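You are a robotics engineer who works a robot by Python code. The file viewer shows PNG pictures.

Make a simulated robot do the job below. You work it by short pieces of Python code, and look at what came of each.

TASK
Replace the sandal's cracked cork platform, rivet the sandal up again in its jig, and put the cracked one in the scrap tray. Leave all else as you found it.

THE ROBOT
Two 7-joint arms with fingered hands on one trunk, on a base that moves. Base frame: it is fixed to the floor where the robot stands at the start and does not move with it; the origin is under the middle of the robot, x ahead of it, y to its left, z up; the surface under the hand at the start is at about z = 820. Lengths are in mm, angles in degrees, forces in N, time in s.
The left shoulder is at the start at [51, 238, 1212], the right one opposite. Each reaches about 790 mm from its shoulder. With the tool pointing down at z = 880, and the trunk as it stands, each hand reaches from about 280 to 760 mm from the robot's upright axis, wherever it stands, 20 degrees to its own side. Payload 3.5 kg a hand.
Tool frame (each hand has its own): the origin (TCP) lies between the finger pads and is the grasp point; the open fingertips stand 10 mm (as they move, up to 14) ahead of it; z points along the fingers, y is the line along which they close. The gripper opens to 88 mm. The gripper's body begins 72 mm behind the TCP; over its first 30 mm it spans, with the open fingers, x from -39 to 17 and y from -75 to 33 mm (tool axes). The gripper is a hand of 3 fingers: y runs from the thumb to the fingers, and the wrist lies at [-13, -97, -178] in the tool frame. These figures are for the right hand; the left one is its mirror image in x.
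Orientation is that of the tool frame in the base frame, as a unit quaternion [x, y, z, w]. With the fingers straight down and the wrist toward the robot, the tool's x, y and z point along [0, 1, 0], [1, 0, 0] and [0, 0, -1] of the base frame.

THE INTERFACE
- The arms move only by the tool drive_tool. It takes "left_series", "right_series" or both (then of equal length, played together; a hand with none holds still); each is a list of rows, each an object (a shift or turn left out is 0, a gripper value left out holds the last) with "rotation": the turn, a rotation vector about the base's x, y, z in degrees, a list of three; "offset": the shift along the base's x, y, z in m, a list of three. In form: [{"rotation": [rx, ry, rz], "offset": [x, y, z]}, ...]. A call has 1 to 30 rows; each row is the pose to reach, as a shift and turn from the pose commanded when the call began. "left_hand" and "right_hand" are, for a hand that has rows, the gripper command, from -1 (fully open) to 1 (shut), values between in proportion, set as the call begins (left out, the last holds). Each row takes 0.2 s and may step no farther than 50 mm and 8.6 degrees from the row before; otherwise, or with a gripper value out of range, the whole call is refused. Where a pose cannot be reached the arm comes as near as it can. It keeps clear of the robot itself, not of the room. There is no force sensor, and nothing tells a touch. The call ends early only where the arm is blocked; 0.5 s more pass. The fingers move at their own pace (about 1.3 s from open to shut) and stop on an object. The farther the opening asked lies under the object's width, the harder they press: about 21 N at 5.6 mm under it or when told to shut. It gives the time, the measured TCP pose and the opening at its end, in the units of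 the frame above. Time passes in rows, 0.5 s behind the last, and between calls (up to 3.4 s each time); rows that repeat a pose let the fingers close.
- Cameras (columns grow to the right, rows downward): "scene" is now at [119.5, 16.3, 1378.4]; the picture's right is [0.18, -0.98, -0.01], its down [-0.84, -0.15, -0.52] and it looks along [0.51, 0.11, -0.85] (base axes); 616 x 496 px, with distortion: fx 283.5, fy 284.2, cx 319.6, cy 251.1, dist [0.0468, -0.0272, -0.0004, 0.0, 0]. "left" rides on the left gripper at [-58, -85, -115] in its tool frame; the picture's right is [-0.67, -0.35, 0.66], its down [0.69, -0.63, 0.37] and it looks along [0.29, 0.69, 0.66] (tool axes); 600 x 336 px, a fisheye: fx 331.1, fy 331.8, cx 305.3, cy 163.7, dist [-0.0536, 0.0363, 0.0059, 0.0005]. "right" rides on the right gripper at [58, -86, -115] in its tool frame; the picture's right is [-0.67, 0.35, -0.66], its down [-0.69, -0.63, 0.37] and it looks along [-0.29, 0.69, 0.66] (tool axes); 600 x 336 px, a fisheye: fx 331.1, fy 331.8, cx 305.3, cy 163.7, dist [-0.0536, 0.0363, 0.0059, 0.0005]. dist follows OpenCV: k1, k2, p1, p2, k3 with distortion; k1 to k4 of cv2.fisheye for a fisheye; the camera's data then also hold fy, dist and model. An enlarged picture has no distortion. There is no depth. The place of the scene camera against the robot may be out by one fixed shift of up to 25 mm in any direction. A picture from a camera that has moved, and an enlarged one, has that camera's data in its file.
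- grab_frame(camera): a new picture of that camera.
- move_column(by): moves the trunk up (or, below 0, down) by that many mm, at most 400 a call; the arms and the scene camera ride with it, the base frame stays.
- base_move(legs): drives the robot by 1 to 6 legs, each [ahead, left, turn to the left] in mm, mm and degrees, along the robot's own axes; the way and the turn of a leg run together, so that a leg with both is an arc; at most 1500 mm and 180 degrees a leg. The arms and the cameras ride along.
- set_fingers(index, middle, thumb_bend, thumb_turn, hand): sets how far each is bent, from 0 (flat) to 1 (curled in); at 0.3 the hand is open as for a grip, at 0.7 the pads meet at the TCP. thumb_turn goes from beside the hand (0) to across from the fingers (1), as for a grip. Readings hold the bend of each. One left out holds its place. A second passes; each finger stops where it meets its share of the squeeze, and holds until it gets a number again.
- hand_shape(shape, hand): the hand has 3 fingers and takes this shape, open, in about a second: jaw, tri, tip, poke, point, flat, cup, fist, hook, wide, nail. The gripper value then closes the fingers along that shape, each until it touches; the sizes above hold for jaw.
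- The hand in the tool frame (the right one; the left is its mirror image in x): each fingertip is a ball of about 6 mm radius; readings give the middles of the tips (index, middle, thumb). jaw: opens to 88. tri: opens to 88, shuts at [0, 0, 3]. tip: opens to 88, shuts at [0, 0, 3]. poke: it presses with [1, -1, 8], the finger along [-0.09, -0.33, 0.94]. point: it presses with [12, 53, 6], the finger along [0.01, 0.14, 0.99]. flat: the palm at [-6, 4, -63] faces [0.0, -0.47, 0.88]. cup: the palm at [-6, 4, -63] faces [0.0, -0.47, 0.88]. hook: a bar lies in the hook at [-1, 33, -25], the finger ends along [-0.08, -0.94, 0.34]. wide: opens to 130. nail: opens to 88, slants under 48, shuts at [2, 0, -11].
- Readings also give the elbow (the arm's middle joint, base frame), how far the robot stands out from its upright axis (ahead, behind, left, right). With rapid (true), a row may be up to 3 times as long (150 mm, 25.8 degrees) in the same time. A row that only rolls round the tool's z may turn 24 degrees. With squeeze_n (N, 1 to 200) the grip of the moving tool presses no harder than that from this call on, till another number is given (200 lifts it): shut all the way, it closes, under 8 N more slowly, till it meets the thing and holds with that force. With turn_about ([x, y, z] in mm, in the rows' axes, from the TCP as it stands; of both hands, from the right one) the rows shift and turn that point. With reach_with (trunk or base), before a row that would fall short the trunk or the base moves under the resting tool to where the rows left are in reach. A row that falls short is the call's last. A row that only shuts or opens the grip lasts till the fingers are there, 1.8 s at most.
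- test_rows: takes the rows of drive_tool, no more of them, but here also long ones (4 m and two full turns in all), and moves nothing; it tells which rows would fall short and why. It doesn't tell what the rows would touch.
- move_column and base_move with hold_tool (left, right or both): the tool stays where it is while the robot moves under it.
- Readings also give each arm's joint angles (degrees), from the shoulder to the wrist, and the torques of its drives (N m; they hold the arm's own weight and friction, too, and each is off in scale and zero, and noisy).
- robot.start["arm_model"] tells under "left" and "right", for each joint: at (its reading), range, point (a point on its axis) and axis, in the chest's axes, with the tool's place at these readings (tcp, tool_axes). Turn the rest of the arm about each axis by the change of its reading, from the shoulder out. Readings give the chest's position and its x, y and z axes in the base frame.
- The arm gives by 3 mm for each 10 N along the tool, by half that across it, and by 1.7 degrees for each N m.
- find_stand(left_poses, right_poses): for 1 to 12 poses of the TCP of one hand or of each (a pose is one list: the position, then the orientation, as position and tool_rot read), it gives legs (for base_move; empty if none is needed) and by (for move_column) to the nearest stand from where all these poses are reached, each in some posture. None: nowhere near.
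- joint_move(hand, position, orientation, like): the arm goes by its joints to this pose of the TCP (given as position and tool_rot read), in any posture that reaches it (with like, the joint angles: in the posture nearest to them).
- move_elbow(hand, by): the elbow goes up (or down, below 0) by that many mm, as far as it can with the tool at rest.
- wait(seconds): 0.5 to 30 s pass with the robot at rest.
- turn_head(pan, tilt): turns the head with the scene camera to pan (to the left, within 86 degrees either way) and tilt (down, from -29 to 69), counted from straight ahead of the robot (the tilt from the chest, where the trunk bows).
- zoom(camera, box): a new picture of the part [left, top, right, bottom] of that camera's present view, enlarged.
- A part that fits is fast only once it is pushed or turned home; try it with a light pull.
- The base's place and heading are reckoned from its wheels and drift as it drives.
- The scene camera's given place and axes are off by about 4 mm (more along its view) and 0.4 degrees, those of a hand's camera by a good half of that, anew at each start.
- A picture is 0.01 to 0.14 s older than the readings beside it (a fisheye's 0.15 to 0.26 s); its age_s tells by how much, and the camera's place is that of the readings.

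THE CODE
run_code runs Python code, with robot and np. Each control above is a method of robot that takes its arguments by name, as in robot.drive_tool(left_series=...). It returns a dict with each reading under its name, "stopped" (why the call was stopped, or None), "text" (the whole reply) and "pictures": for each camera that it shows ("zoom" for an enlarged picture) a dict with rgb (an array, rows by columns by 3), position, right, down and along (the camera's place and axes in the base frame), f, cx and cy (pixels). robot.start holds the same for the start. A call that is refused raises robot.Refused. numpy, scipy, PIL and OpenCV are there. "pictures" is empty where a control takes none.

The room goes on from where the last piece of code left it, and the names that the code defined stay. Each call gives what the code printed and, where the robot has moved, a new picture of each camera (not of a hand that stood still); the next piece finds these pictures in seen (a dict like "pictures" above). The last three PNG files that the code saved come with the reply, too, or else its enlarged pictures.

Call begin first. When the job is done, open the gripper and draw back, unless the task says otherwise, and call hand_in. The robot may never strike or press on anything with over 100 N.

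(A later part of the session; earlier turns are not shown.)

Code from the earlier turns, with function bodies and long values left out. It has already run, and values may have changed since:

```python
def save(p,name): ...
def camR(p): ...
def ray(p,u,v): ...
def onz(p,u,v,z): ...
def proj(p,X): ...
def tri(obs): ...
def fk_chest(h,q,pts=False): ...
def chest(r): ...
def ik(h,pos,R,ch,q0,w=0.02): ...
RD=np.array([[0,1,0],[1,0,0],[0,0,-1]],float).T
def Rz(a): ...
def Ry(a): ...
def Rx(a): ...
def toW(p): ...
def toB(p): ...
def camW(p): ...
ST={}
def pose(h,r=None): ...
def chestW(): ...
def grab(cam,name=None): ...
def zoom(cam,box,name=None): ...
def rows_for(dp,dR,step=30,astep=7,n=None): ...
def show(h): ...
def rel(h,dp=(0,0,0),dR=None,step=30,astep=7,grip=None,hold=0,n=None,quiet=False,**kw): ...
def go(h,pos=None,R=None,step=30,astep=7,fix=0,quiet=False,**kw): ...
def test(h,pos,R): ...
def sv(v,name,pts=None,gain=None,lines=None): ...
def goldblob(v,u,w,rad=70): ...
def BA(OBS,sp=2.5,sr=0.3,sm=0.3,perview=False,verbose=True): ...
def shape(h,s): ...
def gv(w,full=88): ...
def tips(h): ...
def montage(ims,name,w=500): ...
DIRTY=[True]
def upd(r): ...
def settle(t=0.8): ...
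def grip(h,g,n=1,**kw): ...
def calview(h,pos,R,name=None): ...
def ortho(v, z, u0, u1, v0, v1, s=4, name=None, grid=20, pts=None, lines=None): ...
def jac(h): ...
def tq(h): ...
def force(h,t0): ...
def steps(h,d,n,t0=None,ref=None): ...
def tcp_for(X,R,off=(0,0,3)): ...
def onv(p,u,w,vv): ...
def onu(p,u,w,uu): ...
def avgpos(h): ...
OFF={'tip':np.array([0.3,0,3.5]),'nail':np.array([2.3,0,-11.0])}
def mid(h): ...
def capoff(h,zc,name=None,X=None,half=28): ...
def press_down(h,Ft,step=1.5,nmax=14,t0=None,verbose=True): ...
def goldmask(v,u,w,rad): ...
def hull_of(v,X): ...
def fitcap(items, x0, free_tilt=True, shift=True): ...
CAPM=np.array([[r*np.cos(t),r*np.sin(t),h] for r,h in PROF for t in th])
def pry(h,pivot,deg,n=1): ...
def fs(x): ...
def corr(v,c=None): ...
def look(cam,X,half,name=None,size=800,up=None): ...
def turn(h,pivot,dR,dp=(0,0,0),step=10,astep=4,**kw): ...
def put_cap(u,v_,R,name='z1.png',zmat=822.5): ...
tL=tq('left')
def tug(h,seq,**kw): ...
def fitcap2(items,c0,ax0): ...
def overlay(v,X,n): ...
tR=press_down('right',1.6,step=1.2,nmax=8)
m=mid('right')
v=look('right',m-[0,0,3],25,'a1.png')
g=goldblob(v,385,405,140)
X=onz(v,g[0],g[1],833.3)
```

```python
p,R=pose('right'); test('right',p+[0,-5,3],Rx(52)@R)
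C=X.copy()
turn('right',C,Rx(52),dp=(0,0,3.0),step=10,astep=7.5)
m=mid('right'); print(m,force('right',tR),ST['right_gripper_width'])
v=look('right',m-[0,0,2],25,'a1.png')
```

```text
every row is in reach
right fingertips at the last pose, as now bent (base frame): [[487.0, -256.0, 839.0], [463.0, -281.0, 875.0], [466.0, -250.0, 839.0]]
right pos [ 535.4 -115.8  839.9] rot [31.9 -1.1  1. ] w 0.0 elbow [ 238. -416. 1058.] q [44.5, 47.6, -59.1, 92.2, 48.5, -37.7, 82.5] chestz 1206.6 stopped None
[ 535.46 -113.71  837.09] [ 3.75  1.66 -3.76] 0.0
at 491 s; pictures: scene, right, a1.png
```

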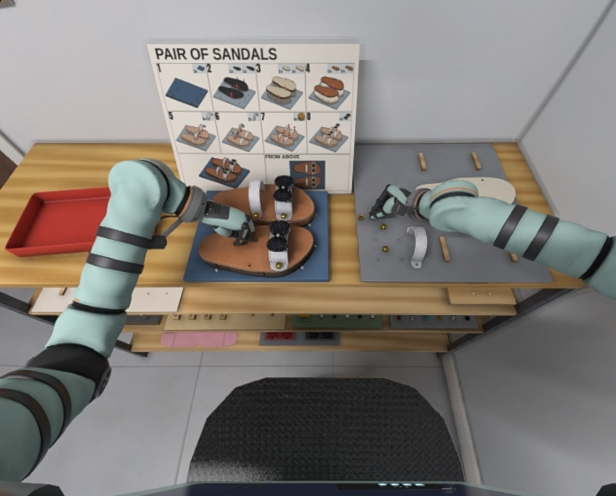

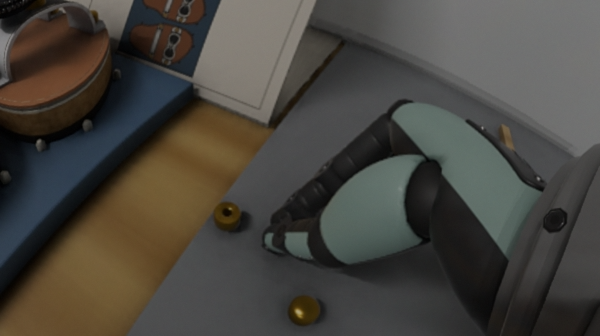

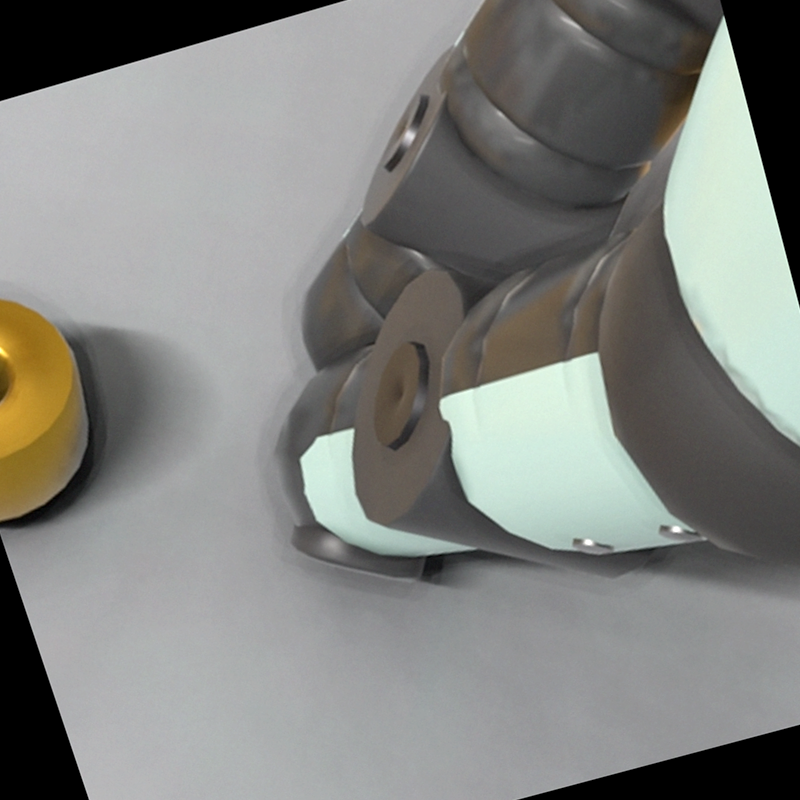

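```python
rel('right',(0,0,20),step=10,quiet=True)
grip('right',gv(22),squeeze_n=1.5)
v=look('right',[535,-88,832],25,'a1.png')
g=goldblob(v,400,400,300); print(g, onz(v,g[0],g[1],832))
v2=look('scene',[540,-120,830],60,'a2.png')
show('right')
```

```text
grip 0.5 w 21.5 [0.6, 0.93, 0.62, 1.0] [[0.2, 17.1, 3.5], [-7.2, -3.5, -38.9], [0.2, -18.2, 2.9]] [ 536.5 -115.   858.8]
(342.0301642127448, 449.352545151187, np.float64(208.56098045125162)) [530.19 -86.32 832.  ]
right pos [ 536.5 -115.   858.8] rot [31.9 -1.1  1. ] w 21.5 elbow [ 241. -420. 1063.] q [45.6, 49.1, -58.4, 95.1, 50.4, -40.6, 83.9] chestz 1206.6 stopped None
at 495 s; pictures: scene, right, a1.png, a2.png
```

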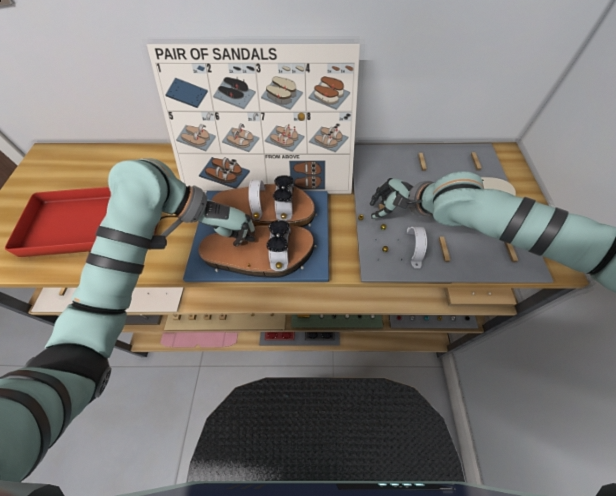

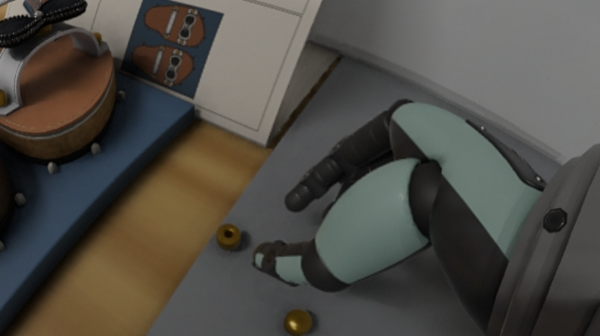

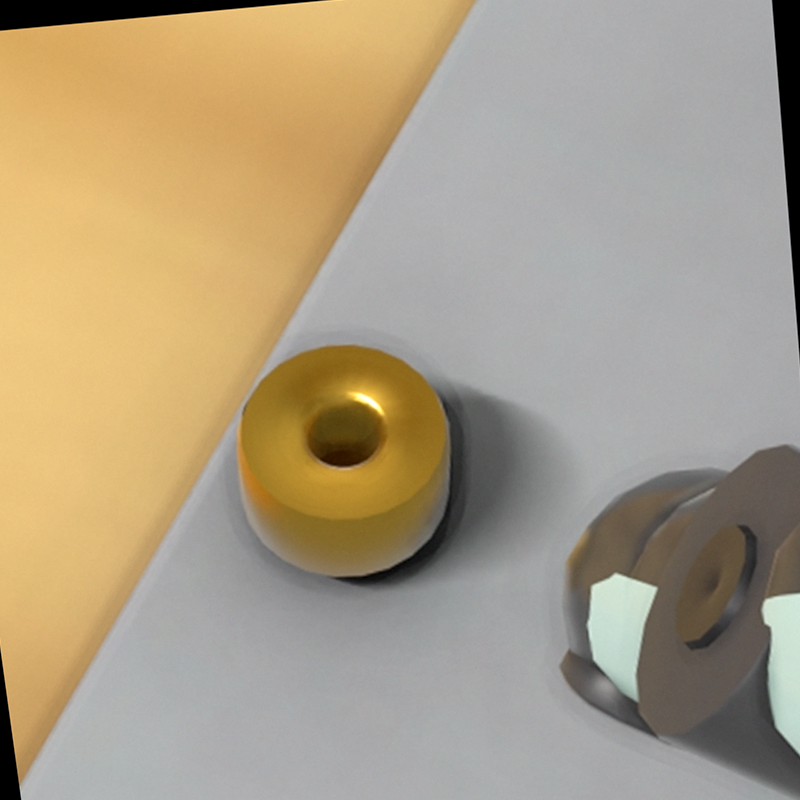

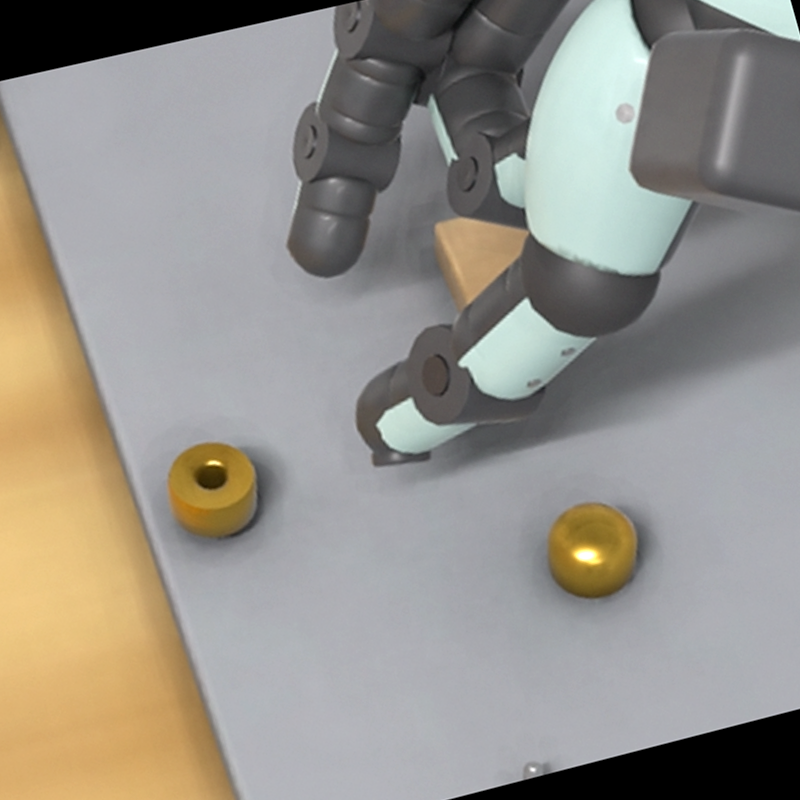

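```python
RP=Rx(45)@RD; RM=Rx(-45)@RD
test('right',tcp_for([530,-86,836],RP,OFF['tip']),RP)
go('right',tcp_for([530.2,-86.3,850],RP,OFF['tip']),RP,step=15,fix=1)
def bore(v,u=400,w=400,rad=250):
    # outline fit of an upside-down cap
    g=goldblob(v,u,w,rad); return g
m=mid('right'); v=look('right',[530,-86,832],25,'a1.png'); g=bore(v); X=onz(v,g[0],g[1],832.0); print(X, X-m)
sv(v,'a1.png',pts=np.r_[[X,m],tips('right')[[0,2]]])
print(CAPM[:, [0,2]][::len(CAPM)//12])
```

```text
every row is in reach
right fingertips at the last pose, as now bent (base frame): [[497.0, -232.0, 837.0], [465.0, -257.0, 861.0], [464.0, -220.0, 837.0]]
right pos [529.4 -87.9 851.9] rot [45.   0.3  0. ] w 21.5 elbow [ 234. -415. 1046.] q [42.4, 46.7, -58.0, 91.4, 52.9, -26.5, 79.7] chestz 1206.6 stopped None
[536.35 -85.18 832.  ] [  6.95   0.04 -17.64]
[[ 6.1   0.  ]
 [-6.1   0.  ]
 [ 6.5   0.4 ]
 [-6.5   0.4 ]
 [ 6.5   5.9 ]
 [-6.5   5.9 ]
 [ 5.3   7.9 ]
 [-5.3   7.9 ]
 [ 3.    8.9 ]
 [-3.    8.9 ]
 [ 0.01  9.2 ]
 [-0.01  9.2 ]]
at 498 s; pictures: scene, right, a1.png
```

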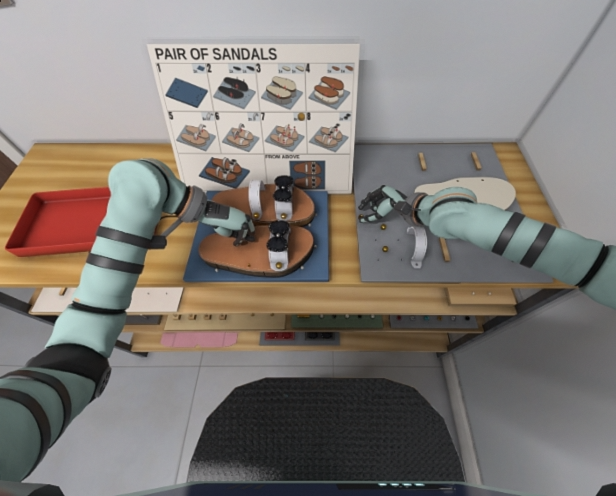

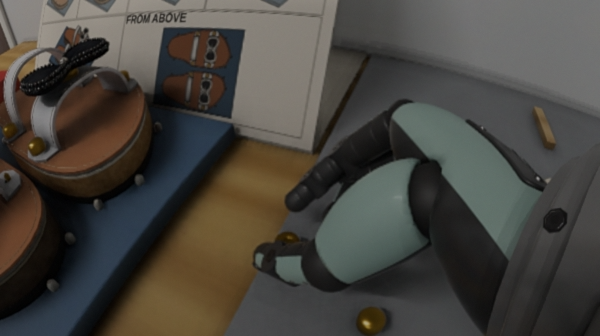

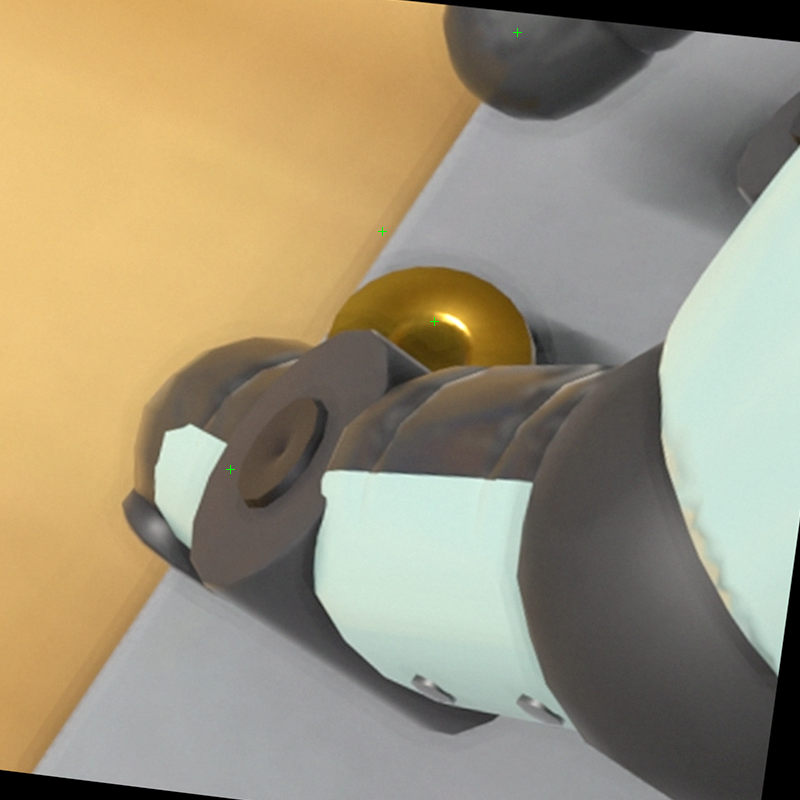

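```python
print(onz(v,430,352,836))
rel('right',(0.6,-0.8,-8),hold=1,quiet=True); rel('right',(0,0,-2),hold=1,quiet=True)
tR=tq('right')
press_down('right',1.6,step=1.2,nmax=8,t0=tR)
m=mid('right'); v=look('right',[530,-86,832],25,'a1.png'); g=bore(v); X=onz(v,g[0],g[1],832.0); print(X, X-m)
sv(v,'a1.png',pts=np.r_[[X,m],tips('right')[[0,2]]])
v2=look('scene',[530,-86,832],30,'a2.png')
```

```text
[531.63 -87.29 836.  ]
  right 0 [530.1 -89.9 840.4] [ 0.6  0.6 -0.6]
  right 1 [530.2 -90.4 840.6] [-0.2 -0.1  0.1]
  right 2 [530.9 -90.2 839.6] [-0.  -0.1  0. ]
  right 3 [530.  -90.2 838.6] [-0.1 -0.4  0.7]
  right 4 [529.2 -91.5 837.2] [-0.   0.8  0.9]
  right 5 [529.6 -91.7 837. ] [-0.3 -1.2  4. ]
[530.73 -87.37 832.  ] [ 1.14  1.64 -2.74]
at 504 s; pictures: scene, right, a1.png, a2.png
```

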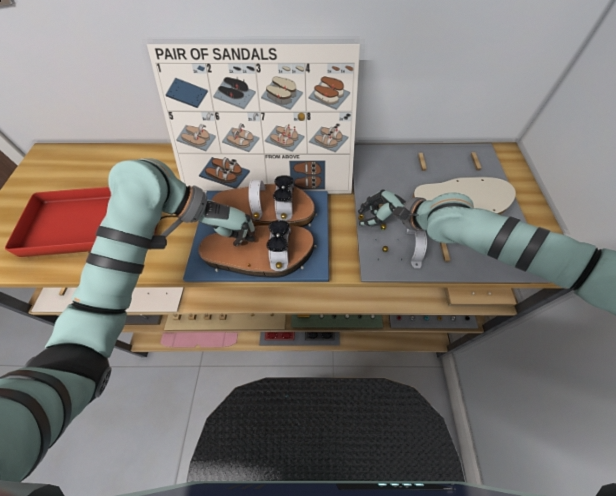

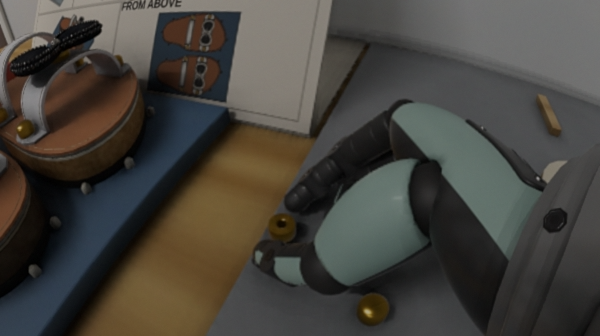

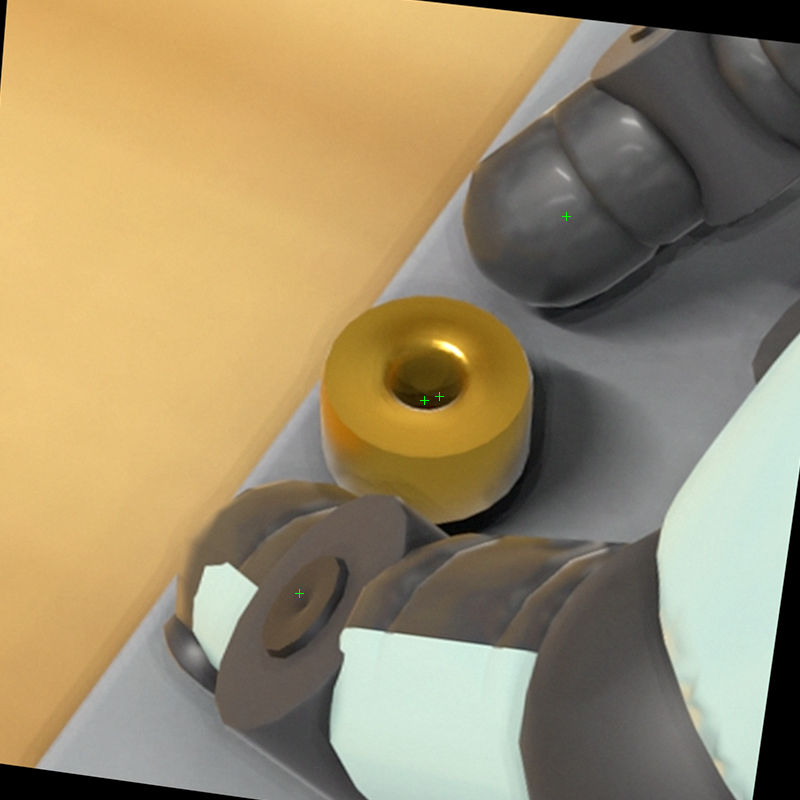

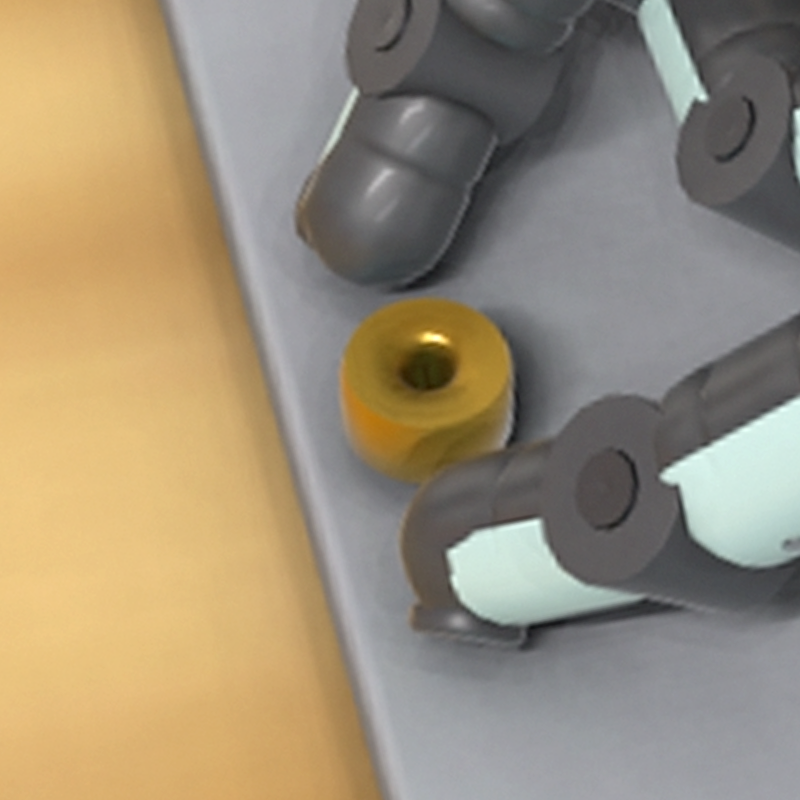

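```python
Xb=onz(v,427,376,836); print(Xb, Xb-m)
rel('right',(0.8,1.6,1.0),hold=1,quiet=True); print(force('right',tR))
m=mid('right'); v=look('right',[530,-86,832],25,'a1.png'); g=bore(v); X=onz(v,g[0],g[1],832.0); m=mid('right'); print(X, X-m)
sv(v,'a1.png',pts=np.r_[[X,m],tips('right')[[0,2]]])
print(robot.test_rows(right_series=rows_for(tcp_for([561,-140,850],RM,OFF['tip'])-pose('right')[0],RM@pose('right')[1].T))['text'])
```

```text
[529.75 -88.06 836.  ] [0.16 0.95 1.26]
[ 0.77 -0.58  1.58]
[532.05 -86.69 832.  ] [ 1.67  1.35 -3.23]
every row is in reach
right fingertips at the last pose, as now bent (base frame): [[507.0, -291.0, 849.0], [499.0, -260.0, 886.0], [477.0, -278.0, 850.0]]
at 505 s; pictures: scene, a1.png
```

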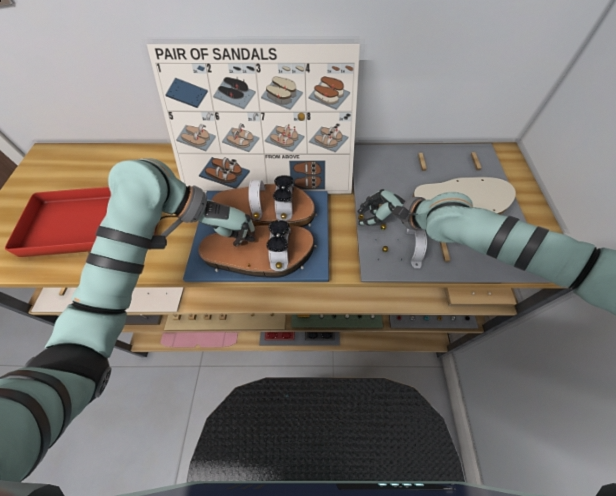

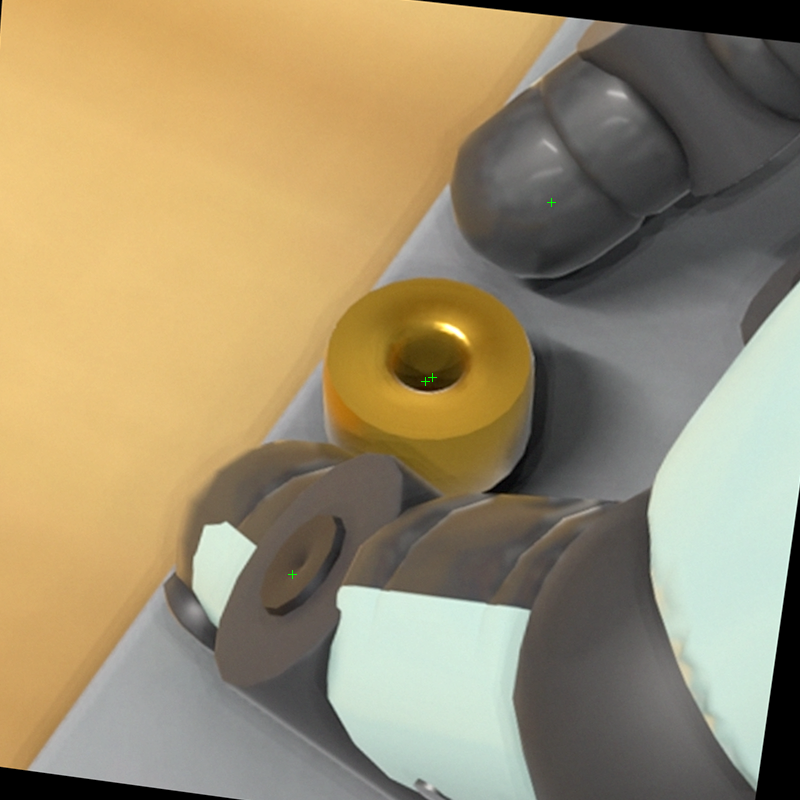

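```python
rel('right',(0.3,0.2,0),grip=1,squeeze_n=1.5,quiet=True); settle(0.5); print(ST['right_gripper_width'],ST['right_fingertips'])
rel('right',(0,0,12),step=6,quiet=True); print(ST['right_gripper_width'],ST['right_fingertips'])
m=mid('right'); DIRTY[0]=False; va=look('right',m-[0,0,3],25,'a1.png')
if ST['right_gripper_width']>4:
    go('right',tcp_for([545,-120,852],RD,OFF['tip']),RD,step=15,astep=7.5,quiet=True); print(ST['right_gripper_width'],ST['right_fingertips'])
    go('right',tcp_for([561,-140,848],Rx(-43)@RD,OFF['tip']),Rx(-43)@RD,step=15,astep=7.5); print(ST['right_gripper_width'],ST['right_fingertips'])
    m=mid('right'); DIRTY[0]=False; v=look('right',m-[0,0,5],30,'a2.png'); print(m)
    sv(v,'a2.png',pts=np.r_[[m],tips('right')[[0,2]]],lines=[[[552.5,-151.5,834.8],[569.5,-151.5,834.8],[569.5,-134.5,834.8],[552.5,-134.5,834.8],[552.5,-151.5,834.8]]])
```

```text
23.1 [[1.3, 15.3, 2.8], [-6.6, -3.0, -42.5], [1.1, -17.2, 2.5]]
17.8 [[1.4, 13.6, 2.9], [-7.3, -3.1, -40.1], [-0.2, -14.4, 2.5]]
0.0 [[1.4, 2.0, 2.5], [-6.8, -3.0, -40.5], [0.4, -6.5, 3.5]]
right pos [ 561.9 -139.4  851.6] rot [-42.9   0.2  -0.1] w 0.0 elbow [ 320. -260. 1081.] q [66.8, 20.8, -78.2, 70.6, 55.1, -114.8, 93.7] chestz 1207.7 stopped None
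0.0 [[1.4, 2.0, 2.5], [-6.8, -3.0, -40.5], [0.4, -6.5, 3.5]]
[ 561.93 -141.58  848.83]
at 513 s; pictures: scene, right, a1.png, a2.png
```

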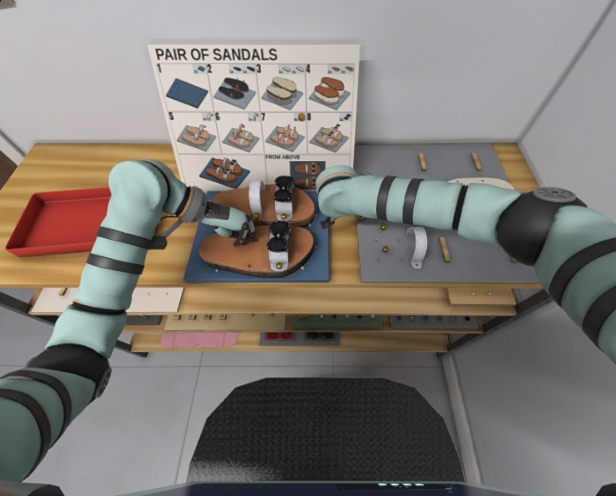

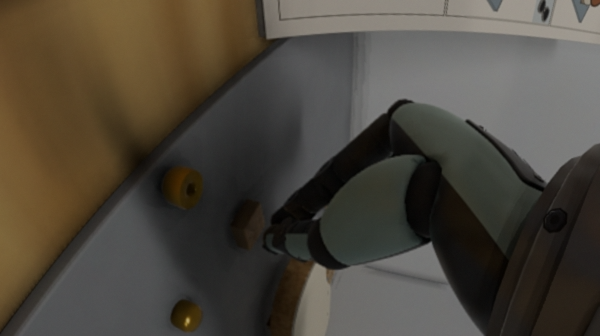

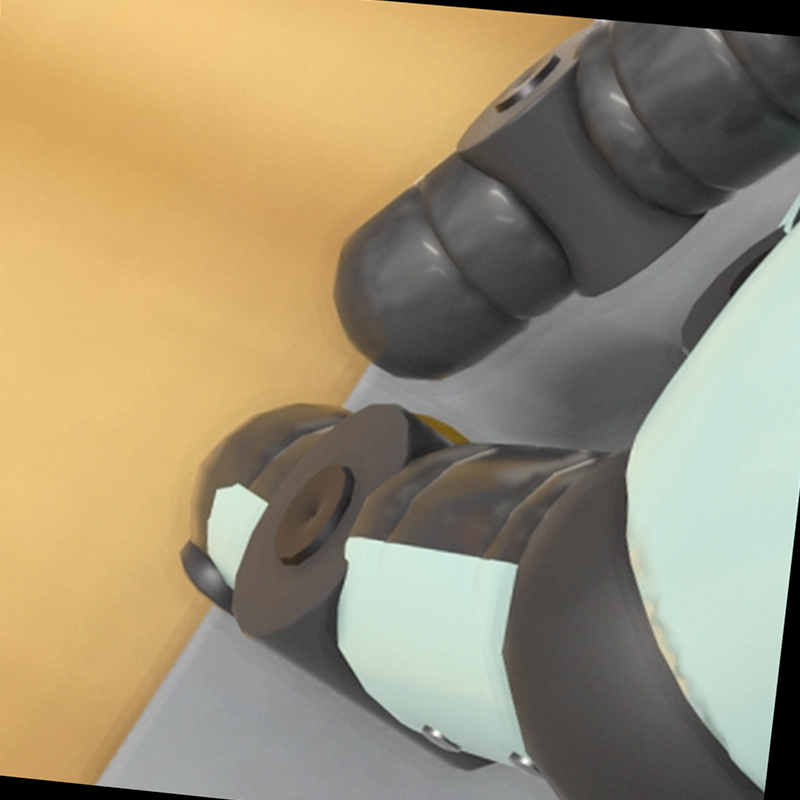

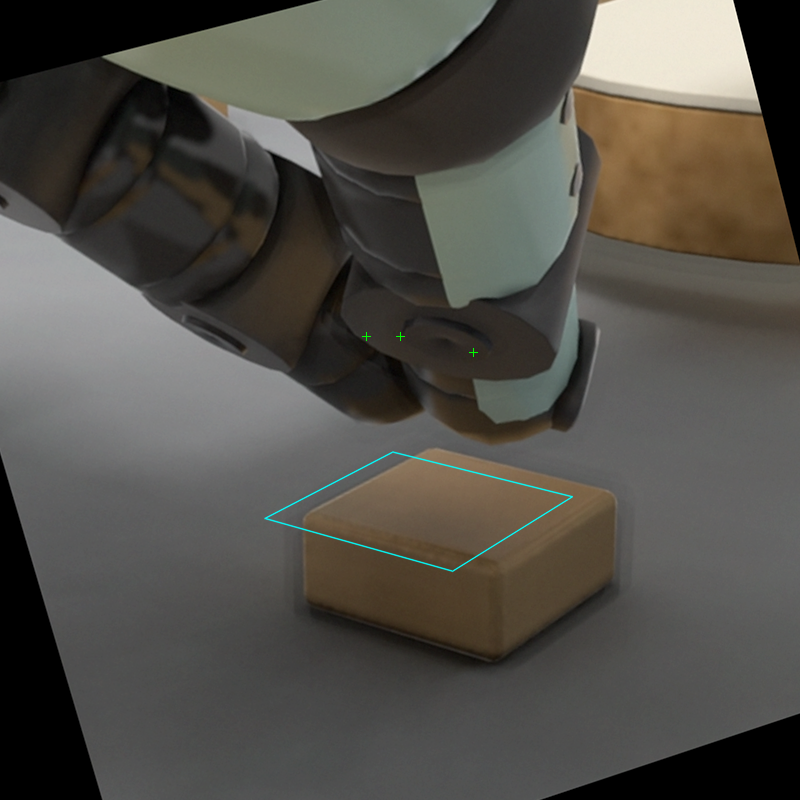

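```python
Bc=np.array([onz(v,*p,834.8) for p in [(303,520),(430,448),(617,492),(497,562)]]); print(Bc,Bc.mean(0))
Bb=np.array([onz(v,*p,826.8) for p in [(306,608),(497,661),(612,583)]]); print(Bb)
rel('right',(0,0,10),grip=gv(22),squeeze_n=3,quiet=True)
go('right',tcp_for([545,-120,858],RD,OFF['tip']),RD,step=15,astep=7.5,quiet=True)
go('right',tcp_for([530.2,-88,850],RP,OFF['tip']),RP,step=15,astep=7.5,quiet=True); print(ST['right_gripper_width'])
go('right',tcp_for([530.2,-88,838.5],RP,OFF['tip']),RP,step=6,fix=1)
tR=tq('right')
press_down('right',1.6,step=1.2,nmax=8,t0=tR)
m=mid('right'); v=look('right',[530,-86,832],25,'a1.png'); m=mid('right'); g=bore(v); X=onz(v,g[0],g[1],832.0); print(X, X-m)
sv(v,'a1.png',pts=np.r_[[X,m],tips('right')[[0,2]]])
```

```text
[[ 566.86 -135.84  834.8 ]
 [ 567.41 -153.93  834.8 ]
 [ 550.04 -154.26  834.8 ]
 [ 550.67 -137.6   834.8 ]] [ 558.74 -145.41  834.8 ]
[[ 567.62 -137.03  826.8 ]
 [ 550.63 -137.78  826.8 ]
 [ 550.35 -154.58  826.8 ]]
21.4
right pos [531.4 -89.3 840.1] rot [44.9 -0.2 -0.3] w 21.4 elbow [ 230. -411. 1042.] q [41.8, 45.5, -58.1, 89.4, 51.6, -25.1, 79.0] chestz 1206.1 stopped None
  right 0 [531.3 -90.6 839.9] [ 1.9  1.2 -1.2]
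  right 1 [532.6 -90.6 839.1] [ 2.2  1.1 -1.1]
  right 2 [532.2 -91.1 837.3] [2.3 1.1 0.2]
  right 3 [532.8 -91.3 836.8] [ 0.4 -0.5  2.1]
[531.5  -86.57 832.  ] [-0.52  1.72 -2.83]
at 524 s; pictures: scene, right, a1.png
```

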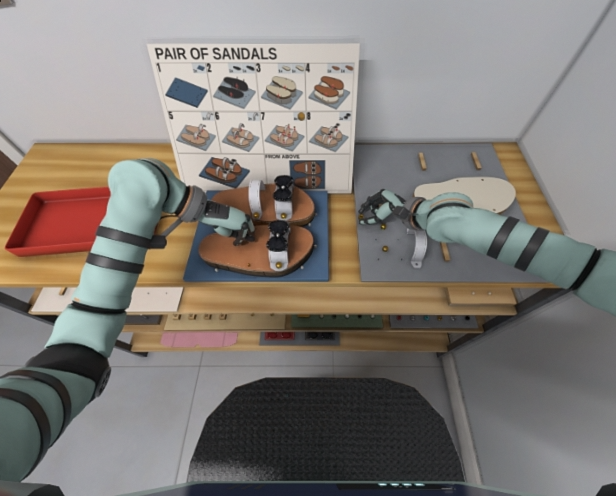

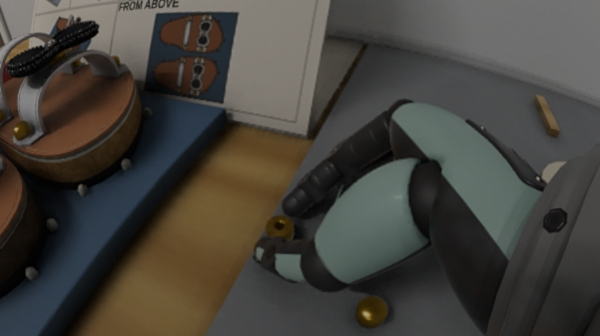

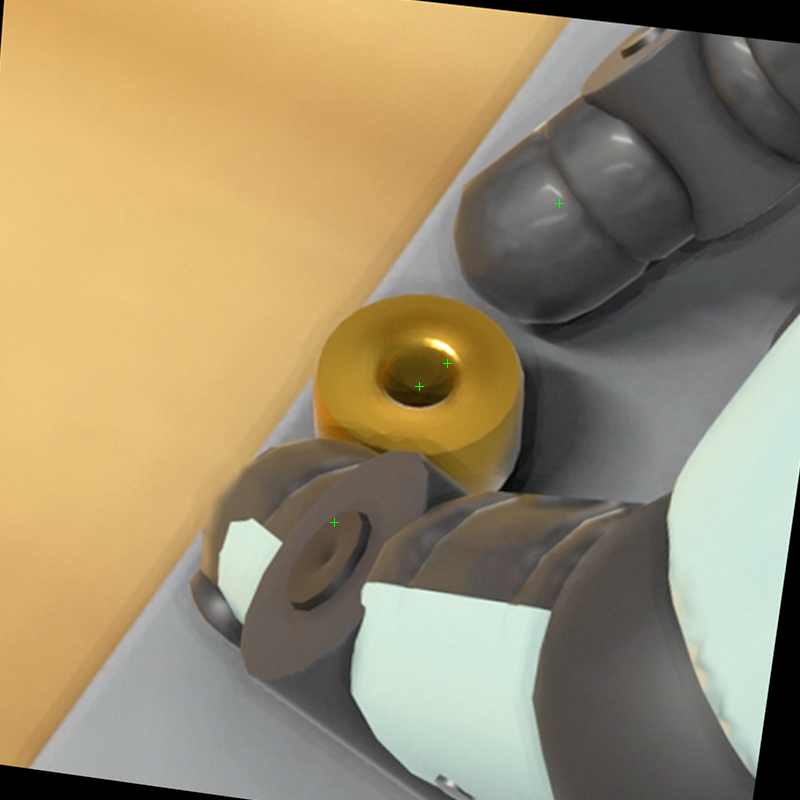

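```python
Xb=onz(v,418,372,836); print(Xb-m)
def pinch(h,sq,tmax=5.0,verbose=True):
    rel(h,grip=1,squeeze_n=sq,quiet=True); ws=[ST[h+'_gripper_width']]
    for i in range(int(tmax/0.8)):
        upd(robot.wait(seconds=0.5)); ws.append(ST[h+'_gripper_width'])
        if ws[-1]<15 and abs(ws[-1]-ws[-2])<1.0: break
    DIRTY[0]=False
    if verbose: print('pinch',ws,ST[h+'_fingertips'])
    return ws[-1]
rel('right',(-1.3,0.7,0.4),hold=1,quiet=True)
w=pinch('right',2.0)
m=mid('right'); va=look('right',m-[0,0,3],25,'a1.png')
rel('right',(0,0,12),step=6,quiet=True); print(ST['right_gripper_width'],ST['right_fingertips'])
m=mid('right'); DIRTY[0]=False; vb=look('right',m-[0,0,3],25,'a3.png')
if ST['right_gripper_width']>4:
    go('right',tcp_for([545,-120,852],RD,OFF['tip']),RD,step=15,astep=7.5,quiet=True); print(ST['right_gripper_width'],ST['right_fingertips'])
    if ST['right_gripper_width']>4:
        go('right',tcp_for([558.7,-142.5,846],Rx(-43)@RD,OFF['tip']),Rx(-43)@RD,step=15,astep=7.5); print(ST['right_gripper_width'],ST['right_fingertips'])
    m=mid('right'); DIRTY[0]=False; v=look('right',m-[0,0,5],30,'a2.png'); print(m)
    sv(v,'a2.png',pts=np.r_[[m],tips('right')[[0,2]]],lines=[np.r_[Bc,Bc[:1]]])
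```

```text
[-2.26  0.84  1.17]
pinch [20.3, 19.6, 19.6, 19.6, 19.5, 19.5, 19.5] [[0.2, 12.5, 3.1], [-7.4, -2.4, -42.0], [1.2, -14.6, 2.0]]
8.7 [[1.2, 11.2, 4.2], [-7.9, -2.7, -40.4], [0.2, -12.1, 2.5]]
0.0 [[2.3, 2.6, 3.9], [-7.7, -2.8, -43.3], [-0.4, -5.8, 3.2]]
[ 544.84 -121.3   852.5 ]
at 531 s; pictures: scene, right, a1.png, a3.png, a2.png
```

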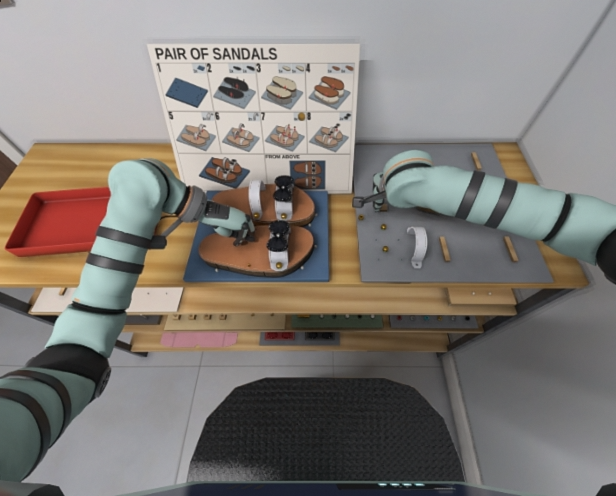

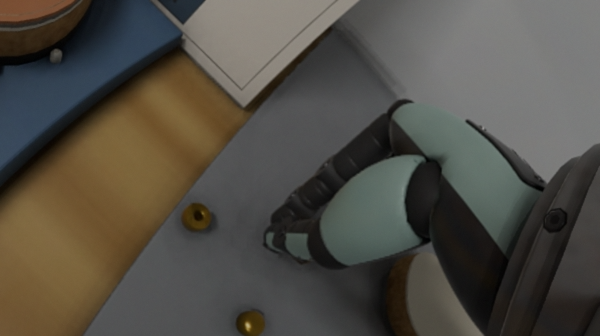

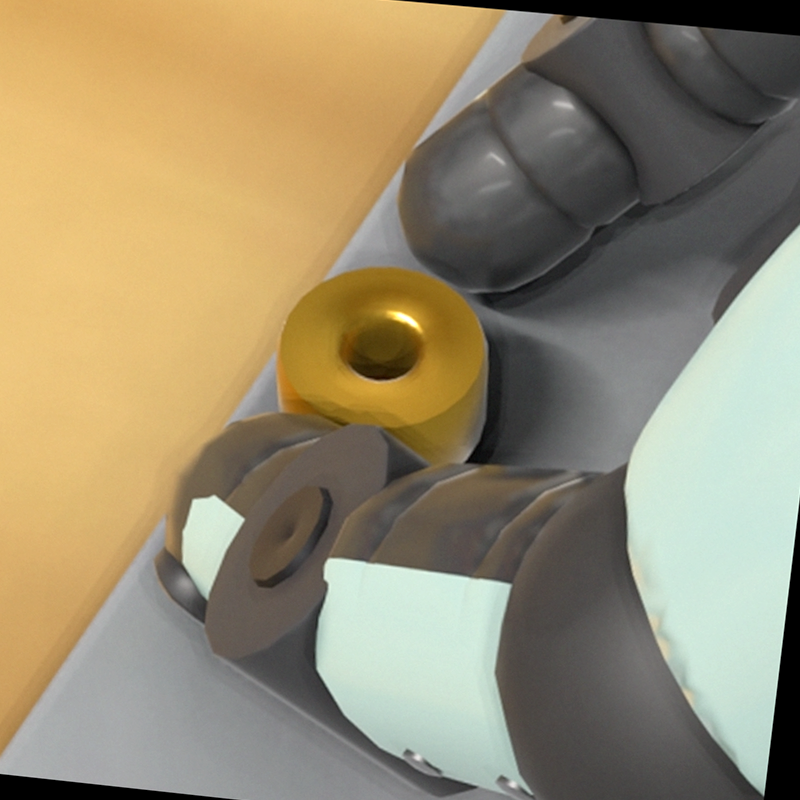

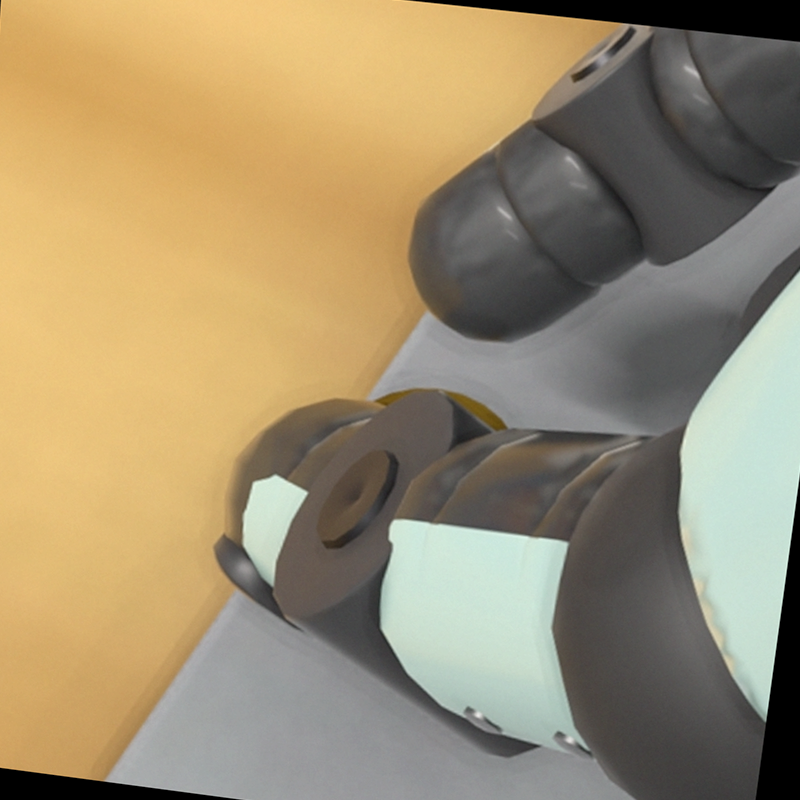

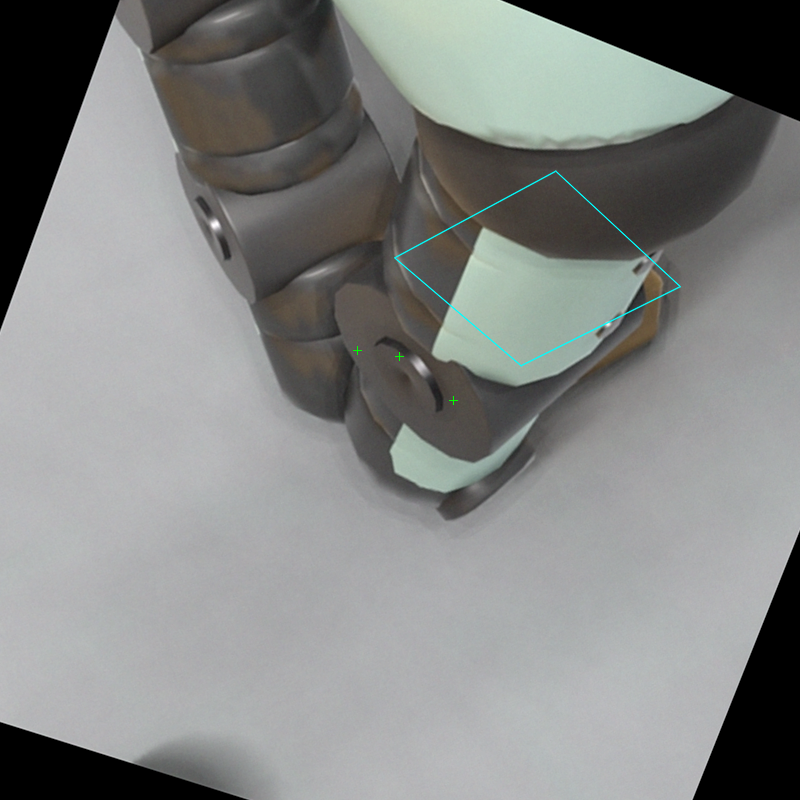

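```python
rel('right',(0,0,5),grip=gv(20),squeeze_n=4,quiet=True)
go('right',tcp_for([530.0,-87.5,850],RP,OFF['tip']),RP,step=15,astep=7.5,quiet=True); print(ST['right_gripper_width'])
go('right',tcp_for([529.6,-87.3,839.0],RP,OFF['tip']),RP,step=6,fix=0)
rel('right',(0,0,-1.2),hold=1,quiet=True)
tR=tq('right')
press_down('right',1.4,step=1.0,nmax=8,t0=tR)
m=mid('right'); v=look('right',[530,-86,832],25,'a1.png'); m=mid('right'); g=bore(v); X=onz(v,g[0],g[1],832.0); print(X, X-m)
sv(v,'a1.png',pts=np.r_[[X,m],tips('right')[[0,2]]])
```

```text
16.9
right pos [528.6 -89.6 841.3] rot [44.8  0.4 -0.5] w 16.9 elbow [ 228. -413. 1040.] q [41.4, 45.6, -57.8, 89.8, 52.5, -25.6, 78.4] chestz 1206.5 stopped None
  right 0 [529.8 -89.9 838.7] [ 0.4  0.9 -0.8]
  right 1 [528.9 -89.5 838.6] [ 0.1  0.2 -0.1]
  right 2 [528.5 -89.6 838.2] [ 1.3 -0.3  1.3]
  right 3 [528.9 -90.5 838. ] [-0.6 -0.8  4.8]
[532.66 -85.42 832.  ] [ 3.84  3.24 -3.34]
at 538 s; pictures: scene, right, a1.png
```

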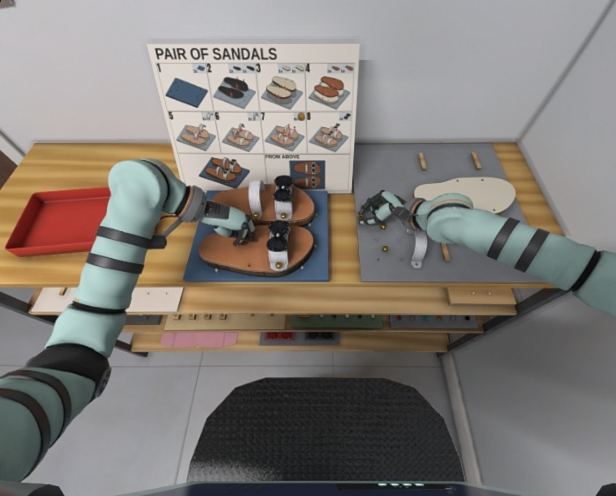

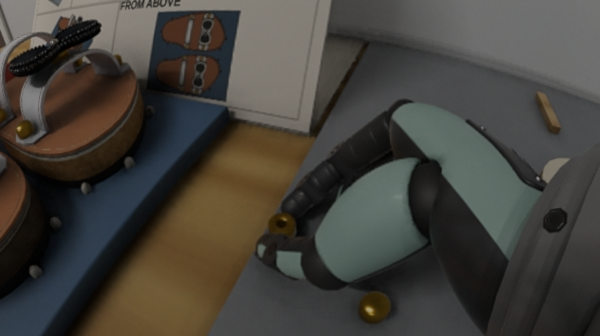

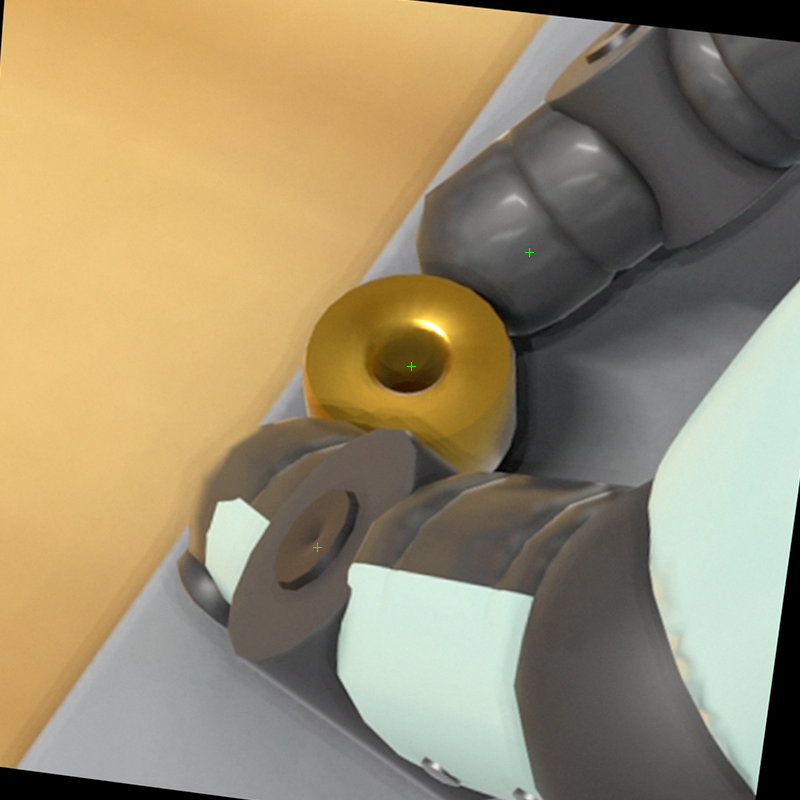

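```python
Xb=onz(v,409,356,836); print(Xb-m)
rel('right',(1.4,1.3,1.8),hold=1,quiet=True); print(force('right',tR))
w=pinch('right',3.0,tmax=3.5)
m=mid('right'); va=look('right',m-[0,0,3],25,'a1.png')
if 4<w<14.5:
    rel('right',(0,0,12),step=6,quiet=True,squeeze_n=2); print(ST['right_gripper_width'],ST['right_fingertips'])
    m=mid('right'); DIRTY[0]=False; vb=look('right',m-[0,0,3],25,'a3.png')
    if ST['right_gripper_width']>4:
        go('right',tcp_for([545,-120,852],RD,OFF['tip']),RD,step=15,astep=7.5,quiet=True); print(ST['right_gripper_width'],ST['right_fingertips'])
        if ST['right_gripper_width']>4:
            go('right',tcp_for([558.7,-142.5,844],Rx(-43)@RD,OFF['tip']),Rx(-43)@RD,step=15,astep=7.5); print(ST['right_gripper_width'],ST['right_fingertips'])
        m=mid('right'); DIRTY[0]=False; v=look('right',m-[0,0,5],30,'a2.png'); print(m)
        sv(v,'a2.png',pts=np.r_[[m],tips('right')[[0,2]]],lines=[np.r_[Bc,Bc[:1]]])
```

```text
[1.77 2.3  0.66]
[-0.62 -0.42  0.75]
pinch [16.1, 14.2, 13.5] [[0.4, 9.9, 2.3], [-6.7, -3.6, -44.0], [-1.0, -13.5, 1.7]]
12.8 [[0.4, 9.9, 2.3], [-6.7, -3.6, -44.0], [-1.0, -13.5, 1.7]]
12.8 [[0.4, 9.9, 2.3], [-6.7, -3.6, -44.0], [-1.0, -13.5, 1.7]]
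right pos [ 557.7 -140.5  846.9] rot [-43.2   0.   -0.4] w 12.1 elbow [ 318. -262. 1074.] q [65.3, 20.6, -77.4, 70.8, 53.7, -115.5, 93.9] chestz 1207.2 stopped None
12.1 [[0.4, 9.9, 2.3], [-6.7, -3.6, -44.0], [-1.0, -12.5, 2.1]]
[ 557.66 -142.73  844.14]
at 545 s; pictures: scene, right, a1.png, a3.png, a2.png
```

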